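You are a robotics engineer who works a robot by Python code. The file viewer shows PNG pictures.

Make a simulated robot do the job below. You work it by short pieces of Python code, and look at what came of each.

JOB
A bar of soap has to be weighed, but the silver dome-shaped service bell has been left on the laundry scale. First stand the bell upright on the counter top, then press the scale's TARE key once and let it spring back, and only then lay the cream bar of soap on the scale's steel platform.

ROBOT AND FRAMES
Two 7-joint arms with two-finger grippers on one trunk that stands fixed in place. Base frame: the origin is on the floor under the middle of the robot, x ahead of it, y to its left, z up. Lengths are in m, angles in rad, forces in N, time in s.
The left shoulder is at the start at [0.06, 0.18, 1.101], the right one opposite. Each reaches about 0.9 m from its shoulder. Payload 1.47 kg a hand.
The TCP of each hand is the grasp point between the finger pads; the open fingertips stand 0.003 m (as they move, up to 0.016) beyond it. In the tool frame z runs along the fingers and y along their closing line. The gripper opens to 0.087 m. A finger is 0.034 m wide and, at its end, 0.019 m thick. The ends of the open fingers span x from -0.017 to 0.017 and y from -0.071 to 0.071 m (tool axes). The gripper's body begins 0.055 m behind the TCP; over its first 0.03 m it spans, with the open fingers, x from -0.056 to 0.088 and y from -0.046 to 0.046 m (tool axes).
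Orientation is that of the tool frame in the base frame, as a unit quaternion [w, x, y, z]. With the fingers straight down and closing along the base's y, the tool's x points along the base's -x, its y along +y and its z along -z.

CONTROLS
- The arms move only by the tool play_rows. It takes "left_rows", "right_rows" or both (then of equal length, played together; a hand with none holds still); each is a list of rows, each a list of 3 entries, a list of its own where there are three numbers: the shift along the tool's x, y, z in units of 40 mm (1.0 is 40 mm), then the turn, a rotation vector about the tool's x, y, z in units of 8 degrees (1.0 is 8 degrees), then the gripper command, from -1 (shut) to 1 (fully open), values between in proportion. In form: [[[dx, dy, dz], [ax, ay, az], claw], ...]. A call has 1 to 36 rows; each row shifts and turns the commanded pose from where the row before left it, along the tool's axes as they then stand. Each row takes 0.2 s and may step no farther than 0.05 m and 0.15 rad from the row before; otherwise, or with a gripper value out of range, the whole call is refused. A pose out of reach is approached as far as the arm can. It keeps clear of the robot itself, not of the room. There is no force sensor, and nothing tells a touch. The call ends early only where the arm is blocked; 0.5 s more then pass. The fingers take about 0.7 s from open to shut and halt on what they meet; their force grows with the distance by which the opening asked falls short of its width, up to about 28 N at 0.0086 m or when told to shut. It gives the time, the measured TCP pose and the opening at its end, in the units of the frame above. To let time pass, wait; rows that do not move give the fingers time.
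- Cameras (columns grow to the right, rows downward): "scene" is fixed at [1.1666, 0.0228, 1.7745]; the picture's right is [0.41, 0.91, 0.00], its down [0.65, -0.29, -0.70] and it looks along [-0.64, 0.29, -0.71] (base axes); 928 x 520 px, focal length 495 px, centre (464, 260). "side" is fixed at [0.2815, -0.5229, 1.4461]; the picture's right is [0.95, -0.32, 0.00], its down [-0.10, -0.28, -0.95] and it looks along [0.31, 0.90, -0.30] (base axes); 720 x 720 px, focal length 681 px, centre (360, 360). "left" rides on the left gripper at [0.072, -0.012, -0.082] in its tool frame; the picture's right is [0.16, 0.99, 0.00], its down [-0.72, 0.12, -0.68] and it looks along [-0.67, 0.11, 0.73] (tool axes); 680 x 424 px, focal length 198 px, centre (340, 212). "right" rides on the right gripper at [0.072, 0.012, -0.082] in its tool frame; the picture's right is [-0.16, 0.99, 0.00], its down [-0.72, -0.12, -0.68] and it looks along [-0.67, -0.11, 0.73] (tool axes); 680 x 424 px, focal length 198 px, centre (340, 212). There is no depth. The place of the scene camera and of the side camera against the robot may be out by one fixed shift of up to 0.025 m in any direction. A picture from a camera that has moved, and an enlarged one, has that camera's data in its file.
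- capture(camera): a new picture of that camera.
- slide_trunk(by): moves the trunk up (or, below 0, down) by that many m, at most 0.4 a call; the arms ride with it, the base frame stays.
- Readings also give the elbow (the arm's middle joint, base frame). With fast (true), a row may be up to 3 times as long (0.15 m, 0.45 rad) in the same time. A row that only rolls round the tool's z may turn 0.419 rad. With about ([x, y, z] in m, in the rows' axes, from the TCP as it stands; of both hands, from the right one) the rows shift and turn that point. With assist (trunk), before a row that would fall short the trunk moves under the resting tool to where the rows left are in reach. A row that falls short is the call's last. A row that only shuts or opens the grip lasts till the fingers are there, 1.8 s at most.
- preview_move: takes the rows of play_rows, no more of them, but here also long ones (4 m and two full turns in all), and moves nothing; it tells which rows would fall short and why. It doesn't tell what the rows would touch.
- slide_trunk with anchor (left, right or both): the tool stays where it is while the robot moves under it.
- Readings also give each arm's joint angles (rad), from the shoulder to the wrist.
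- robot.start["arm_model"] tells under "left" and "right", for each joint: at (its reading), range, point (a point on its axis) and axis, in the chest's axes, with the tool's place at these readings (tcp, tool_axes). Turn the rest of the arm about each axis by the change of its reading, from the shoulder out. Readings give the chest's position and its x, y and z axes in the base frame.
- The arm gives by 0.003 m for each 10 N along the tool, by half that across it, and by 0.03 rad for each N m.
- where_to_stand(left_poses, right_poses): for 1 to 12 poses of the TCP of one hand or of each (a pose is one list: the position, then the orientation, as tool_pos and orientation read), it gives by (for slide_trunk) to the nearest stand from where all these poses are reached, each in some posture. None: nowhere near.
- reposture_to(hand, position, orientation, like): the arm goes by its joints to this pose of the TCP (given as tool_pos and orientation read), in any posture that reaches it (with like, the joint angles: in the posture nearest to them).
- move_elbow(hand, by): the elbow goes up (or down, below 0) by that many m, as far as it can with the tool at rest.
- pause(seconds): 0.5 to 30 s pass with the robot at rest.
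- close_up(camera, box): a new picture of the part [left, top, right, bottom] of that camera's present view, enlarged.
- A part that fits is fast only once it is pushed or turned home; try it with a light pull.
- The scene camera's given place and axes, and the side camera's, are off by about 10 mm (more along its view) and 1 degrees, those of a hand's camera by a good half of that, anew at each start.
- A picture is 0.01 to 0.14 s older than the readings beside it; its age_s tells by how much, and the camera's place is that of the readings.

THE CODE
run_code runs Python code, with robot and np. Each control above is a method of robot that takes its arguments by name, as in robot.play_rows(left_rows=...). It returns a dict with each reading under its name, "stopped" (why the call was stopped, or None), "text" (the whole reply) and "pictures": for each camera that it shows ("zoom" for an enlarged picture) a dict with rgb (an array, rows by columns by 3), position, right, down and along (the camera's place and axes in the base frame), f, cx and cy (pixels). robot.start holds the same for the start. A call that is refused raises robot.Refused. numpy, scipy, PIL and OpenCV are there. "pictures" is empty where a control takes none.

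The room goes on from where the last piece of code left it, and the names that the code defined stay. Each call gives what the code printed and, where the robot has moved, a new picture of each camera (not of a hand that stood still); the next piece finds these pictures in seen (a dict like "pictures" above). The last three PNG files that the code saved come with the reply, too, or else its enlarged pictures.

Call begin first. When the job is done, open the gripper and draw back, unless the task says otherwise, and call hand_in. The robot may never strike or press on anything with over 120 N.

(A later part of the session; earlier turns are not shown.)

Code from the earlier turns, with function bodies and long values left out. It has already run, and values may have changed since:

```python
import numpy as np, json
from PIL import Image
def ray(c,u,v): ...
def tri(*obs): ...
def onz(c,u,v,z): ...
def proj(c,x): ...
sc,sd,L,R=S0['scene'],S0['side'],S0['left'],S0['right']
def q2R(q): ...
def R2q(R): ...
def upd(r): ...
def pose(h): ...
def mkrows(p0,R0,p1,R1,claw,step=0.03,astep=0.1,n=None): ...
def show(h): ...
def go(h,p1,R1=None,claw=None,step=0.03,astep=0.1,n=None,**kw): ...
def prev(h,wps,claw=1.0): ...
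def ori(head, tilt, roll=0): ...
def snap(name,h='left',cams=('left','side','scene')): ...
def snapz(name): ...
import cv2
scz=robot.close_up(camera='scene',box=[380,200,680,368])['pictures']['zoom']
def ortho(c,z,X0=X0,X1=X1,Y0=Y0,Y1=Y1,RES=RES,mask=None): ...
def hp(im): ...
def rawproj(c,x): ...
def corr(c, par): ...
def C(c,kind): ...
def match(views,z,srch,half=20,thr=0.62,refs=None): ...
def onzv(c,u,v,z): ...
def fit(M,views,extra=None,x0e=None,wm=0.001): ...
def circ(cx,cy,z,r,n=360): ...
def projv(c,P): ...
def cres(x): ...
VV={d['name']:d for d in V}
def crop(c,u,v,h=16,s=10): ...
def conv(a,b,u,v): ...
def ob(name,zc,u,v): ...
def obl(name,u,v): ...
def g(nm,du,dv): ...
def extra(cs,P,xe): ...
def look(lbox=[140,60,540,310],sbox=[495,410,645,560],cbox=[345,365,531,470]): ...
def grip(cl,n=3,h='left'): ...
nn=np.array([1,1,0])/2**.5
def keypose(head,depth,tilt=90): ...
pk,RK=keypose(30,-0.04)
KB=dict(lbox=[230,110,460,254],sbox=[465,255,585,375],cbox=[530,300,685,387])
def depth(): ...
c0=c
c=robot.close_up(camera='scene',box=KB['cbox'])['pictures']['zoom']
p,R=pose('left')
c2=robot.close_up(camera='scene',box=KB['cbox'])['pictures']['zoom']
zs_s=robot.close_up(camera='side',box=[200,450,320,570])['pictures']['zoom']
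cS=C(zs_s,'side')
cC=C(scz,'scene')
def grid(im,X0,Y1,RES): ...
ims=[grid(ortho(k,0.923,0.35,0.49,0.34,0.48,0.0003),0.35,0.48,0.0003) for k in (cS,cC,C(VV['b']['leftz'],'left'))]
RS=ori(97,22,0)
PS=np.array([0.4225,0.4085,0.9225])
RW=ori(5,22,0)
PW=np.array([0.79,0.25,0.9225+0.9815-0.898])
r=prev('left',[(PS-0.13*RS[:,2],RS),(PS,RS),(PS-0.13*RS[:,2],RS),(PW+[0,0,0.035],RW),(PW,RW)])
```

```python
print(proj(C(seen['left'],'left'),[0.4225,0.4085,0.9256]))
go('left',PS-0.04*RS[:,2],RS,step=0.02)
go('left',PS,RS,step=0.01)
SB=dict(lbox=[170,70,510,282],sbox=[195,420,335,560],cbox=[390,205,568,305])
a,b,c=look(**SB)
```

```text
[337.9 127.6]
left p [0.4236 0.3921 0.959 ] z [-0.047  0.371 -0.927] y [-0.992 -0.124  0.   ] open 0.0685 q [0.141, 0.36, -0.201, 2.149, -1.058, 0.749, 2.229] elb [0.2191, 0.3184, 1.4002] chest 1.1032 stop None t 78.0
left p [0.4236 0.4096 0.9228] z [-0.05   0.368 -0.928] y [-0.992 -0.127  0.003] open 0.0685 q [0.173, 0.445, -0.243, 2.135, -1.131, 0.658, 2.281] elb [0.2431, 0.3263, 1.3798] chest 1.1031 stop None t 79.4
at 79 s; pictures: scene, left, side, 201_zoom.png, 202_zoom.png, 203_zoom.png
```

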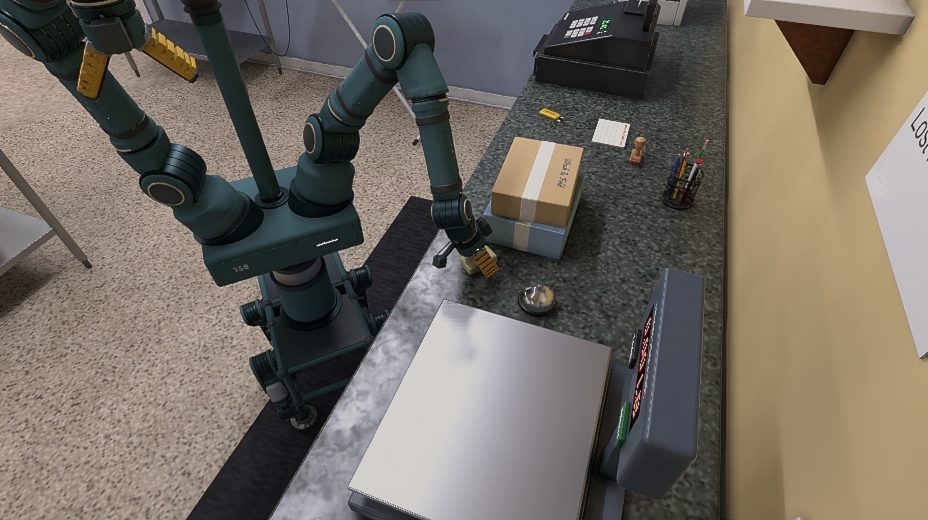

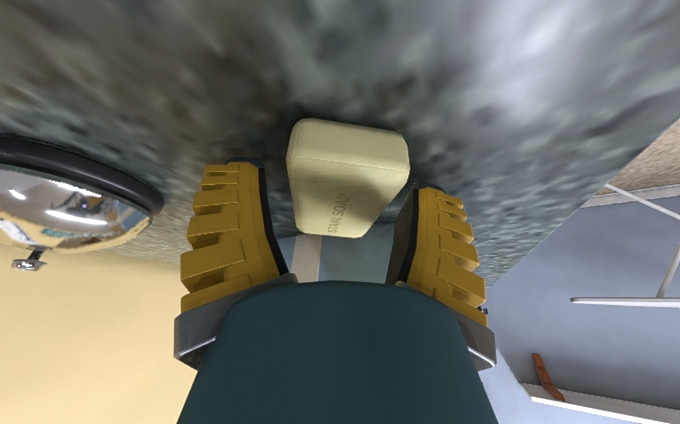

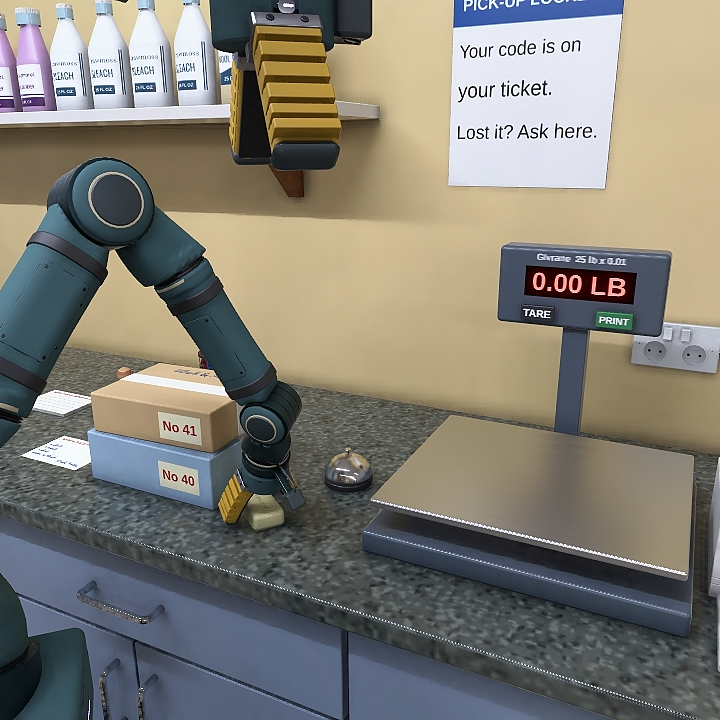

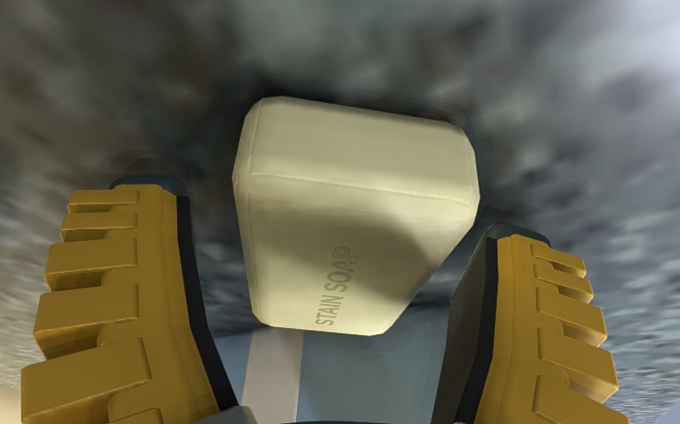

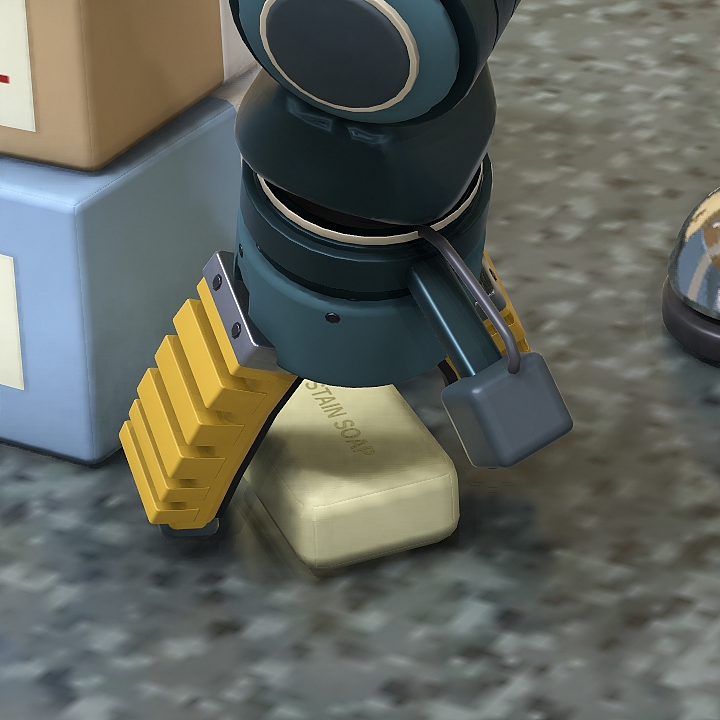

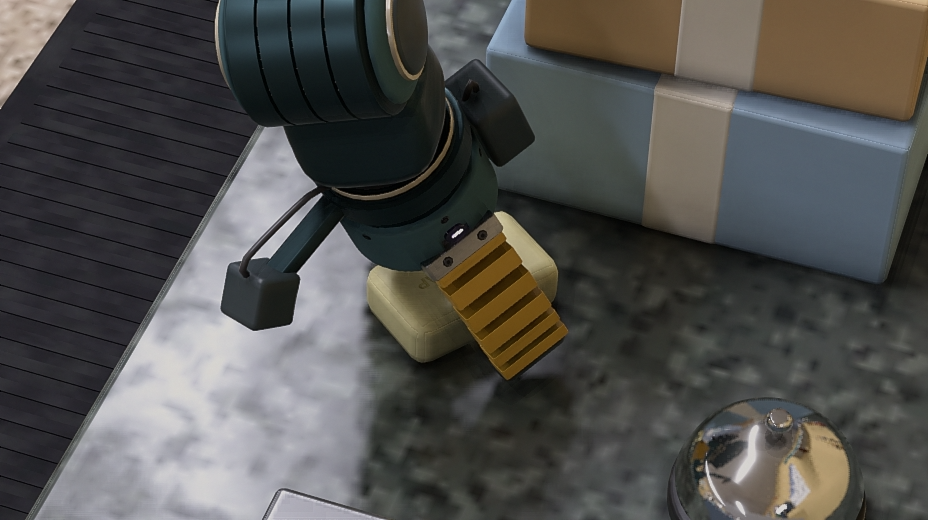

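```python
grip(0.2,2);grip(-0.08,3)
pg,Rg=pose('left')
a0=robot.close_up(camera='left',box=SB['lbox'])['pictures']['zoom']
go('left',pg+[0,0,0.008],Rg,n=2)
upd(robot.pause(seconds=1.5));show('left')
a,b,c=look(**SB)
Image.fromarray(np.vstack([a0['rgb'],a['rgb']])).save('s2.png');Image.fromarray(b['rgb']).save('s3.png')
```

```text
left p [0.4235 0.4096 0.9229] z [-0.05   0.368 -0.928] y [-0.992 -0.127  0.003] open 0.0537 q [0.173, 0.445, -0.243, 2.135, -1.131, 0.656, 2.279] elb [0.2431, 0.3263, 1.3798] chest 1.1031 stop None t 80.1
left p [0.4236 0.4096 0.9228] z [-0.053  0.368 -0.928] y [-0.992 -0.128  0.006] open 0.0485 q [0.175, 0.447, -0.243, 2.133, -1.131, 0.658, 2.278] elb [0.2479, 0.3263, 1.3806] chest 1.1031 stop None t 81.3
left p [0.423  0.4099 0.9282] z [-0.048  0.37  -0.928] y [-0.992 -0.124  0.002] open 0.0485 q [0.173, 0.428, -0.239, 2.133, -1.115, 0.672, 2.258] elb [0.2377, 0.3288, 1.3859] chest 1.1031 stop None t 82.2
left p [0.423  0.4098 0.9284] z [-0.048  0.37  -0.928] y [-0.992 -0.124  0.002] open 0.0485 q [0.173, 0.428, -0.239, 2.133, -1.115, 0.672, 2.258] elb [0.2377, 0.3288, 1.3859] chest 1.1031 stop None t 83.7
at 84 s; pictures: scene, left, side, s2.png, s3.png
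```

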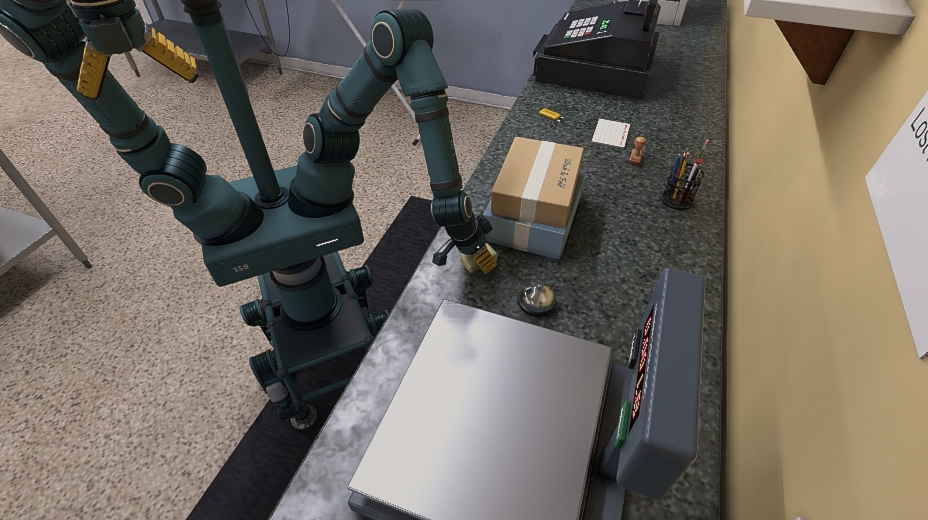

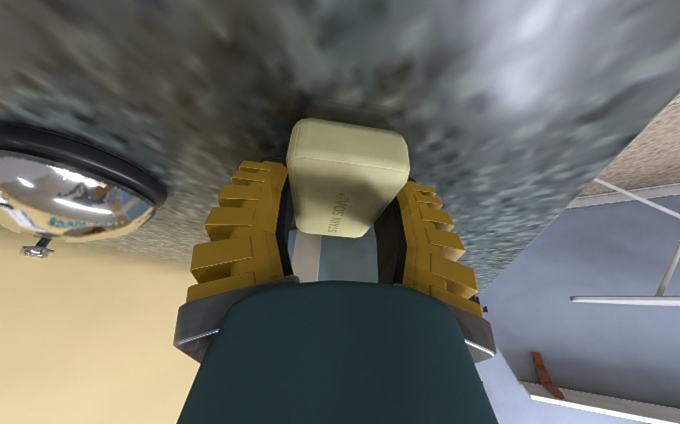

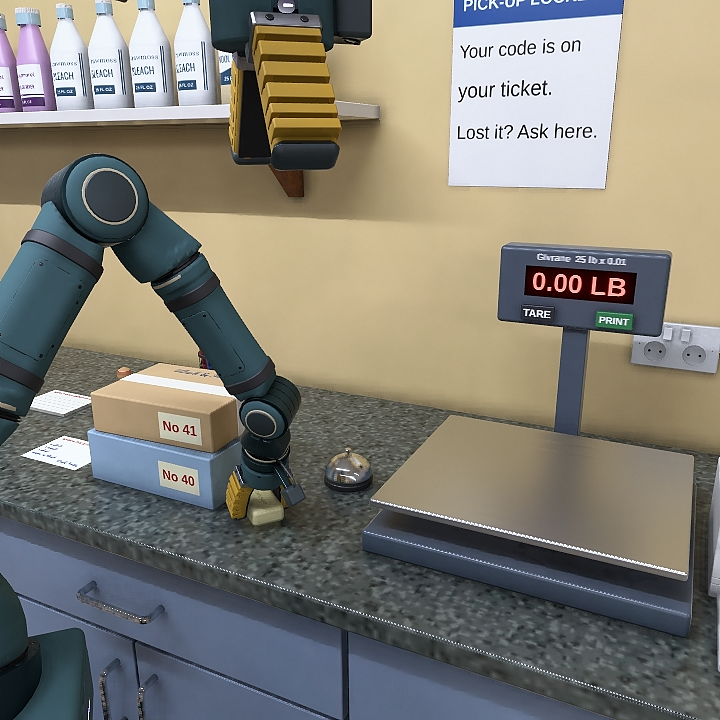

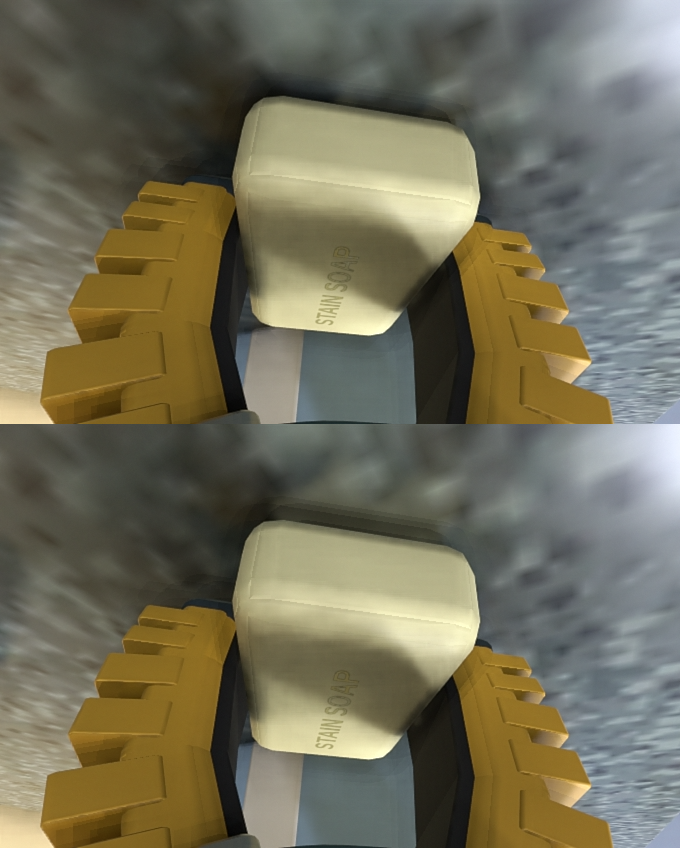

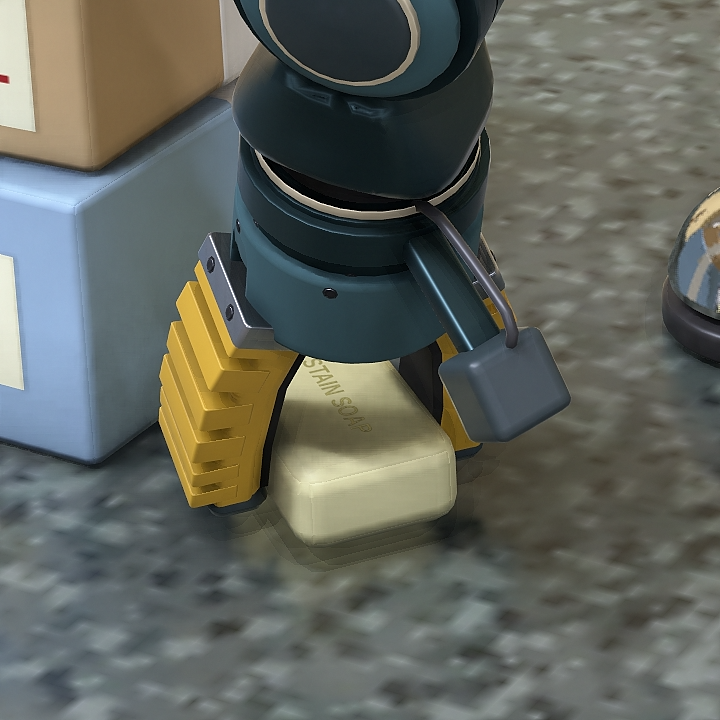

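```python
PW=np.array([0.79,0.25,1.0053])
go('left',PS-0.135*RS[:,2],RS,step=0.02)
go('left',PW+[0,0,0.04],RW,step=0.02,astep=0.09)
go('left',PW+[0,0,0.007],RW,step=0.008)
cs0=proj(C(sd,'side'),PW);cc0=proj(C(sc,'scene'),PW)
WB=dict(lbox=SB['lbox'],sbox=[int(cs0[0])-70,int(cs0[1])-80,int(cs0[0])+55,int(cs0[1])+45],cbox=[int(cc0[0])-90,int(cc0[1])-60,int(cc0[0])+90,int(cc0[1])+42])
a,b,c=look(**WB)
```

```text
left p [0.4302 0.3548 1.049 ] z [-0.048  0.37  -0.928] y [-0.992 -0.124  0.002] open 0.0485 q [0.03, 0.197, -0.129, 2.105, -0.885, 0.99, 2.114] elb [0.1707, 0.3056, 1.4267] chest 1.1031 stop None t 85.6
left p [0.7891 0.2522 1.0461] z [ 0.37   0.036 -0.928] y [-0.081  0.997  0.007] open 0.0485 q [0.168, 0.995, 0.37, 0.815, -0.778, 1.052, 0.281] elb [0.3836, 0.2754, 1.2439] chest 1.1013 stop None t 89.8
left p [0.7909 0.2493 1.0127] z [ 0.376  0.029 -0.926] y [-0.089  0.996 -0.005] open 0.0485 q [0.185, 1.019, 0.353, 0.862, -0.782, 0.977, 0.312] elb [0.3854, 0.2775, 1.236] chest 1.1013 stop None t 91.1
at 91 s; pictures: scene, left, side, 217_zoom.png, 218_zoom.png, 219_zoom.png
```

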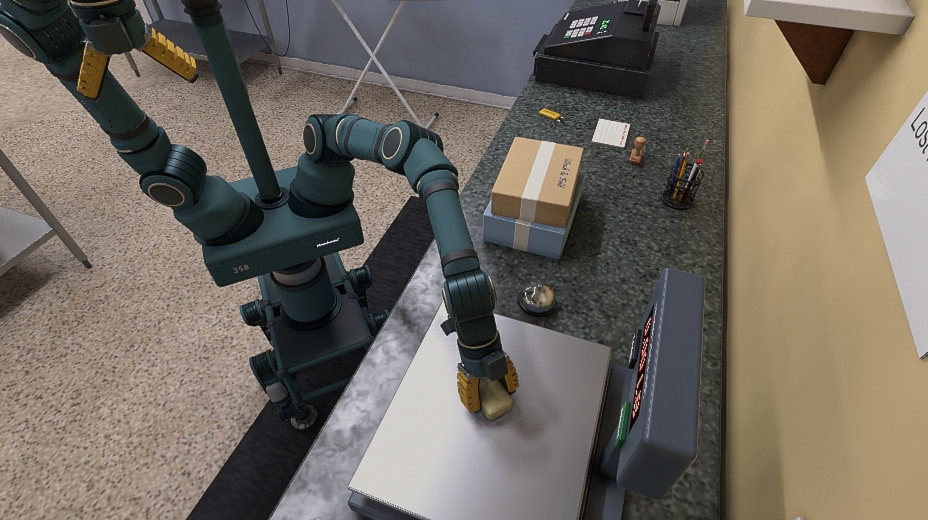

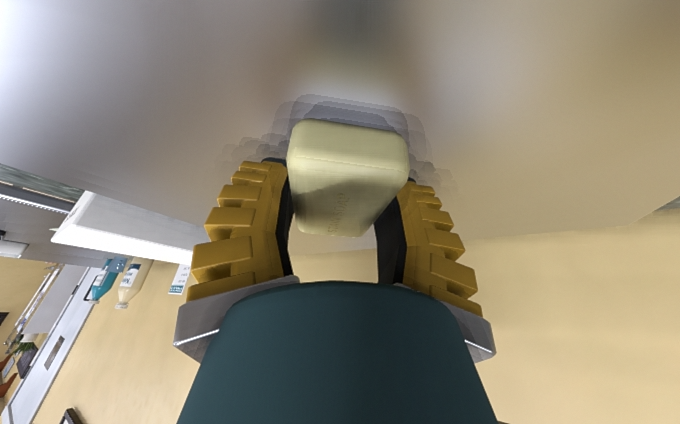

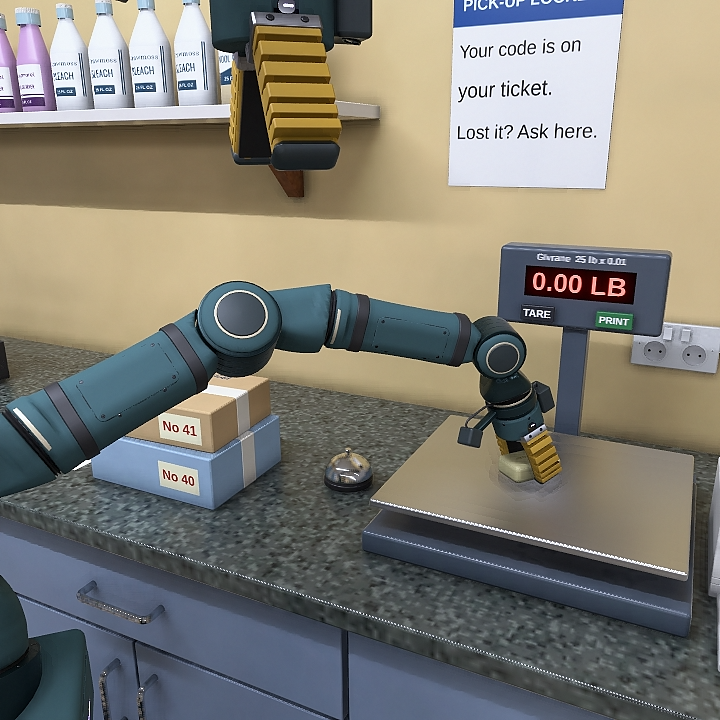

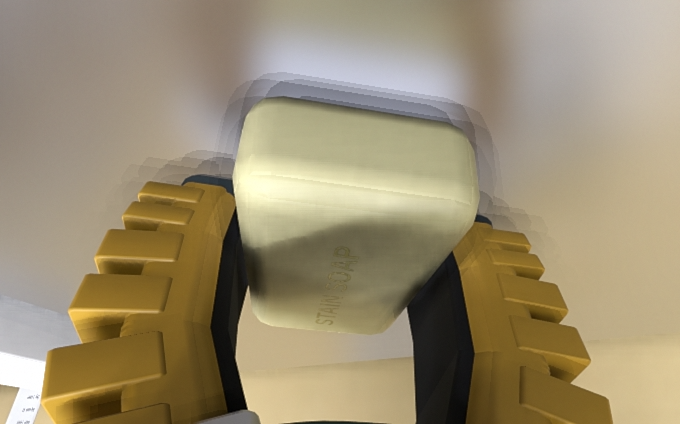

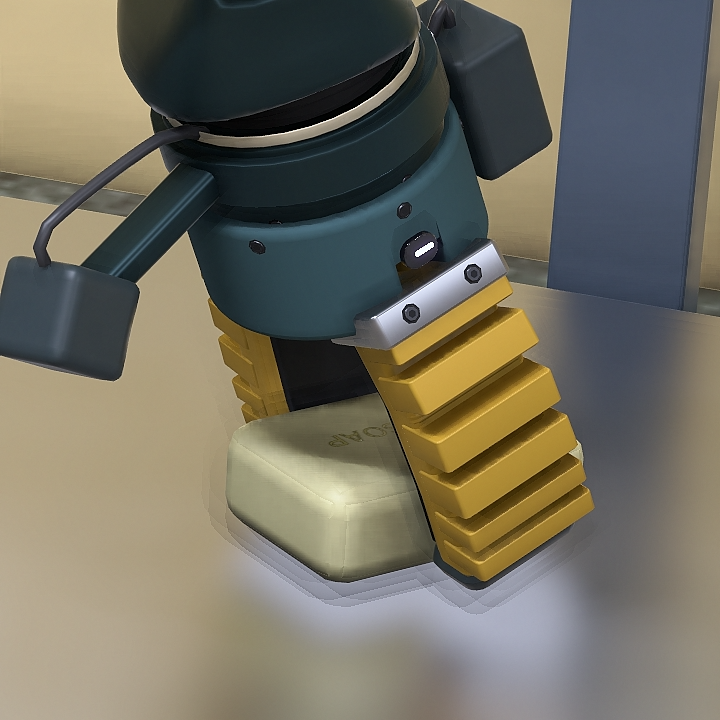

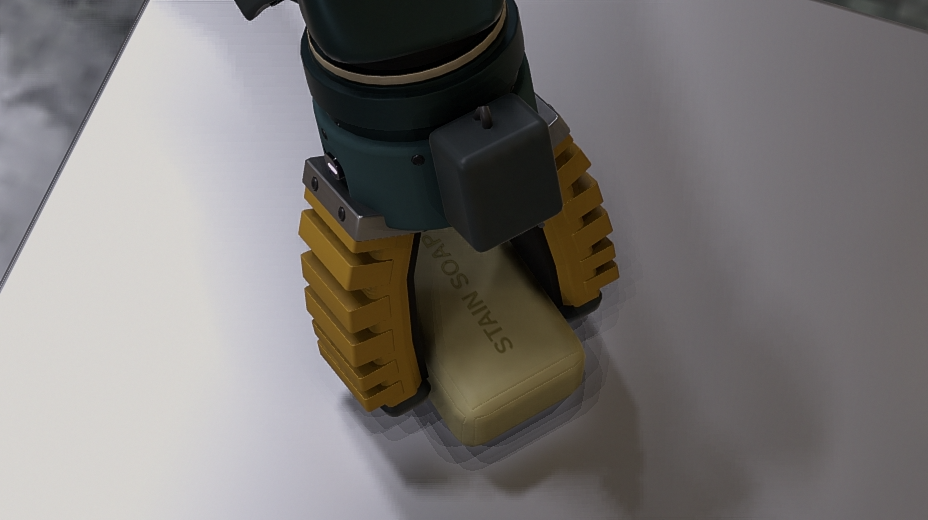

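```python
p,R=pose('left')
go('left',[p[0],p[1],PW[2]-0.0005],RW,n=5)
```

```text
left p [0.7901 0.249  1.0051] z [ 0.372  0.036 -0.928] y [-0.088  0.996  0.003] open 0.0485 q [0.185, 1.026, 0.344, 0.866, -0.787, 0.969, 0.318] elb [0.384, 0.2787, 1.2354] chest 1.1014 stop None t 92.5
at 92 s; pictures: scene, left, side
```

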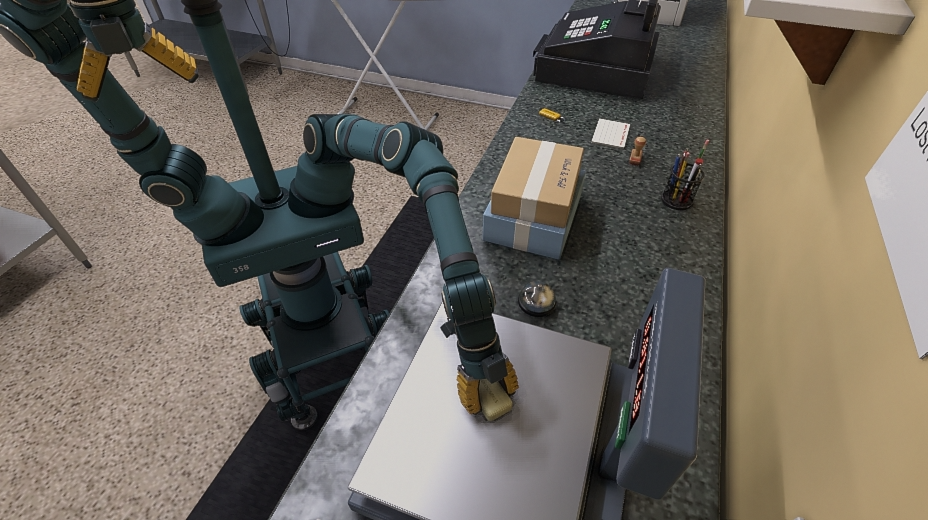

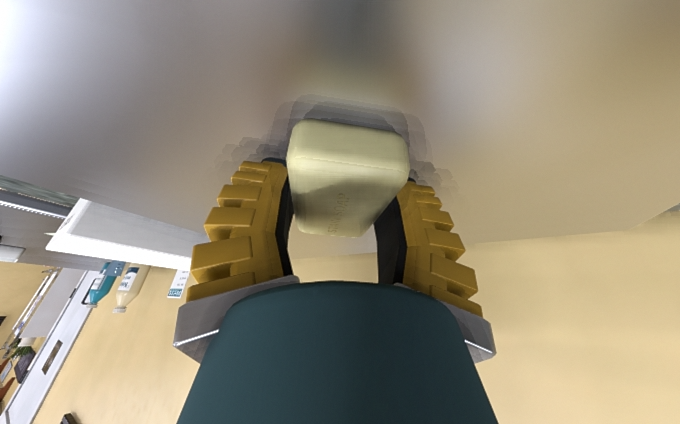

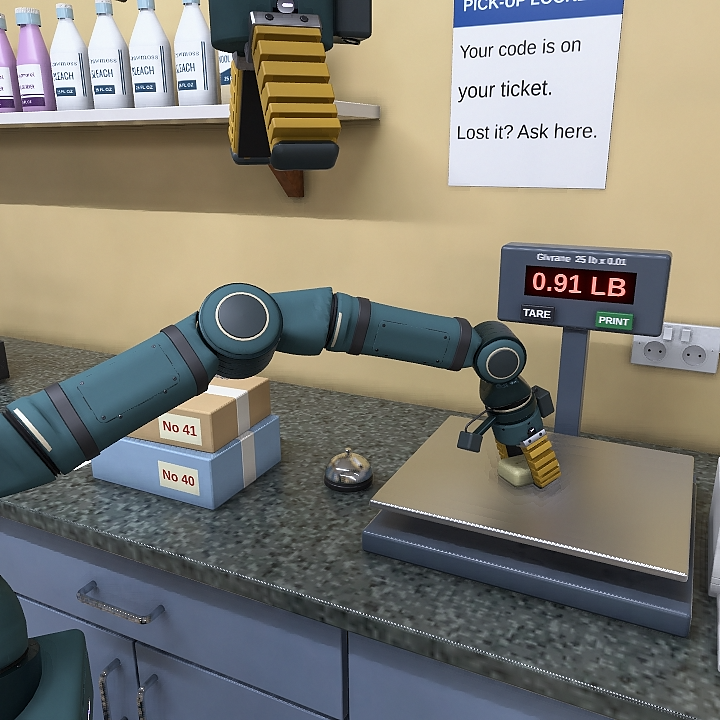

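```python
grip(0.25,2);grip(0.7,2)
p,R=pose('left')
go('left',p-0.07*RW[:,2],RW,step=0.015)
go('left',[0.45,0.28,1.28],ori(5,5,0),claw=1,step=0.03)
upd(robot.pause(seconds=2))
f1=robot.close_up(camera='side',box=[290,220,700,630])['pictures']['zoom']
fs=robot.capture(camera='scene')['pictures']['scene']
df=np.abs(cv2.GaussianBlur(fs['rgb'].astype('f4'),(0,0),1.5)-cv2.GaussianBlur(sc['rgb'].astype('f4'),(0,0),1.5)).max(-1)
Image.fromarray(f1['rgb']).save('f1.png');Image.fromarray(np.clip(df*4,0,255).astype('u1')).save('f2.png')
```

```text
left p [0.791  0.2488 1.0041] z [ 0.372  0.036 -0.928] y [-0.088  0.996  0.003] open 0.0559 q [0.185, 1.026, 0.342, 0.869, -0.787, 0.967, 0.319] elb [0.384, 0.2787, 1.2354] chest 1.1013 stop None t 93.4
left p [0.7911 0.2488 1.0041] z [ 0.372  0.036 -0.928] y [-0.088  0.996  0.003] open 0.075 q [0.185, 1.026, 0.342, 0.869, -0.787, 0.967, 0.319] elb [0.384, 0.2787, 1.2354] chest 1.1014 stop None t 94.4
left p [0.7641 0.2472 1.0663] z [ 0.372  0.036 -0.928] y [-0.088  0.996  0.003] open 0.075 q [0.192, 0.88, 0.391, 0.991, -0.796, 1.025, 0.356] elb [0.361, 0.2907, 1.2768] chest 1.1014 stop None t 95.9
left p [0.4493 0.2815 1.2817] z [ 0.092  0.004 -0.996] y [-0.09   0.996 -0.004] open 0.087 q [0.349, -0.005, 0.436, 1.627, -0.36, 1.461, 0.19] elb [0.0959, 0.3014, 1.4458] chest 1.1014 stop None t 99.0
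at 101 s; pictures: scene, left, side, f1.png, f2.png
```

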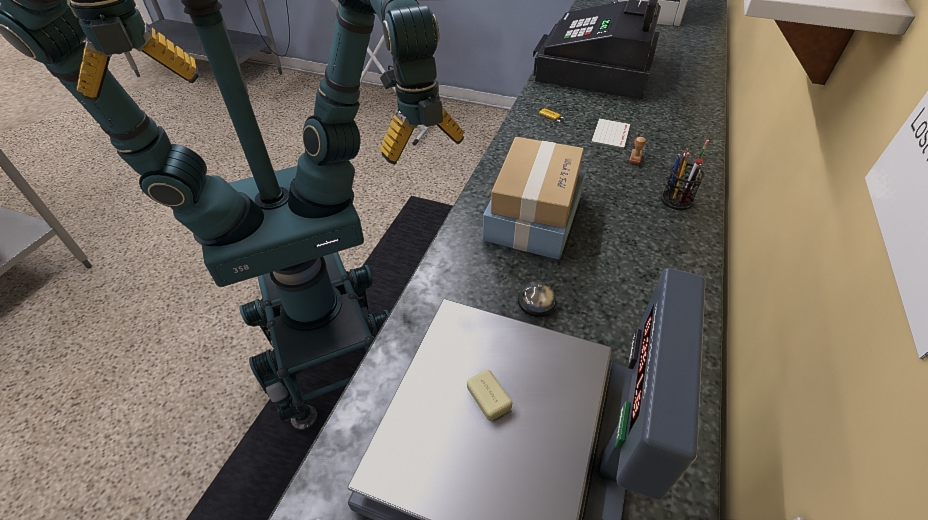

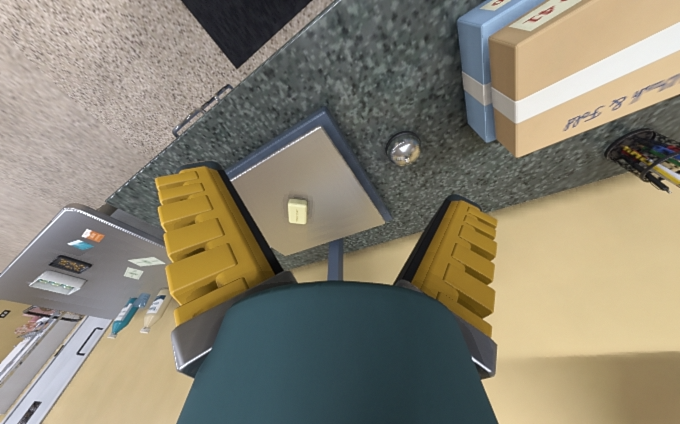

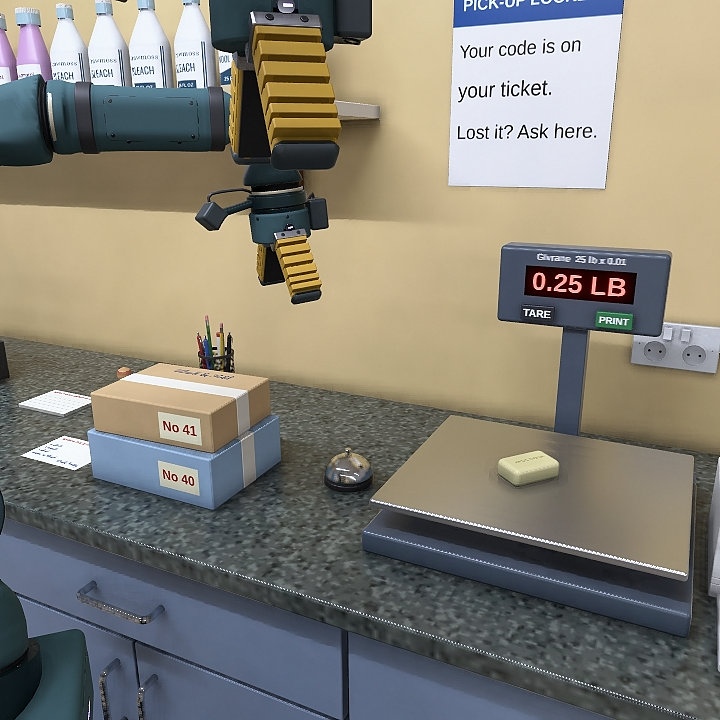

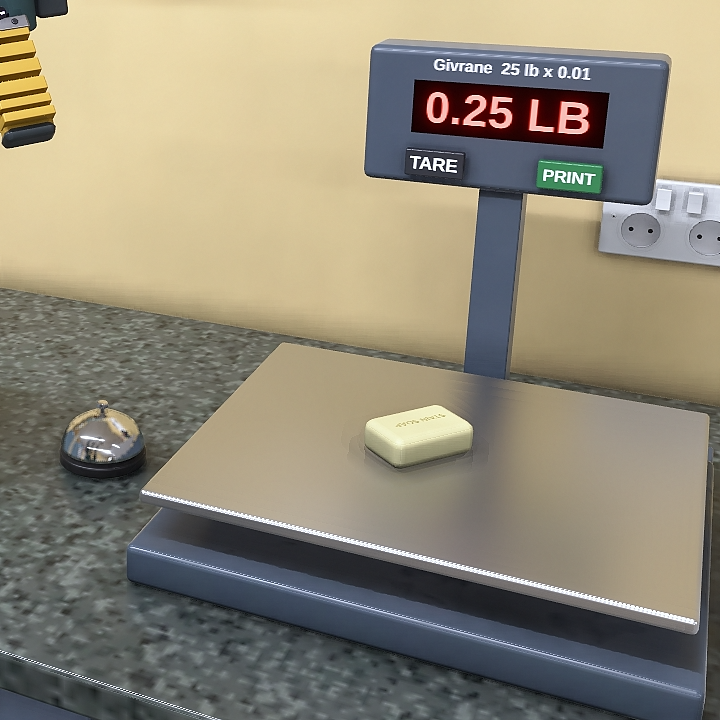

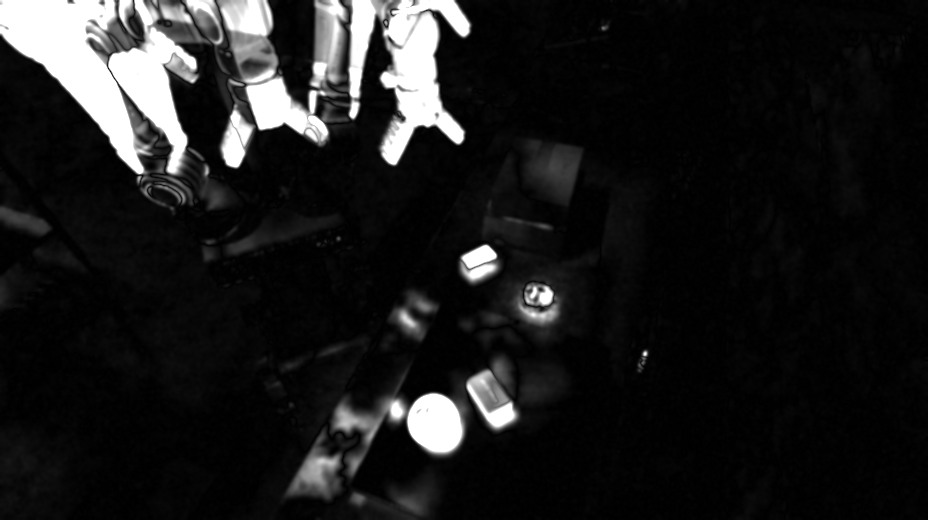

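Request:
hand_in()

```text
Handed in.
```

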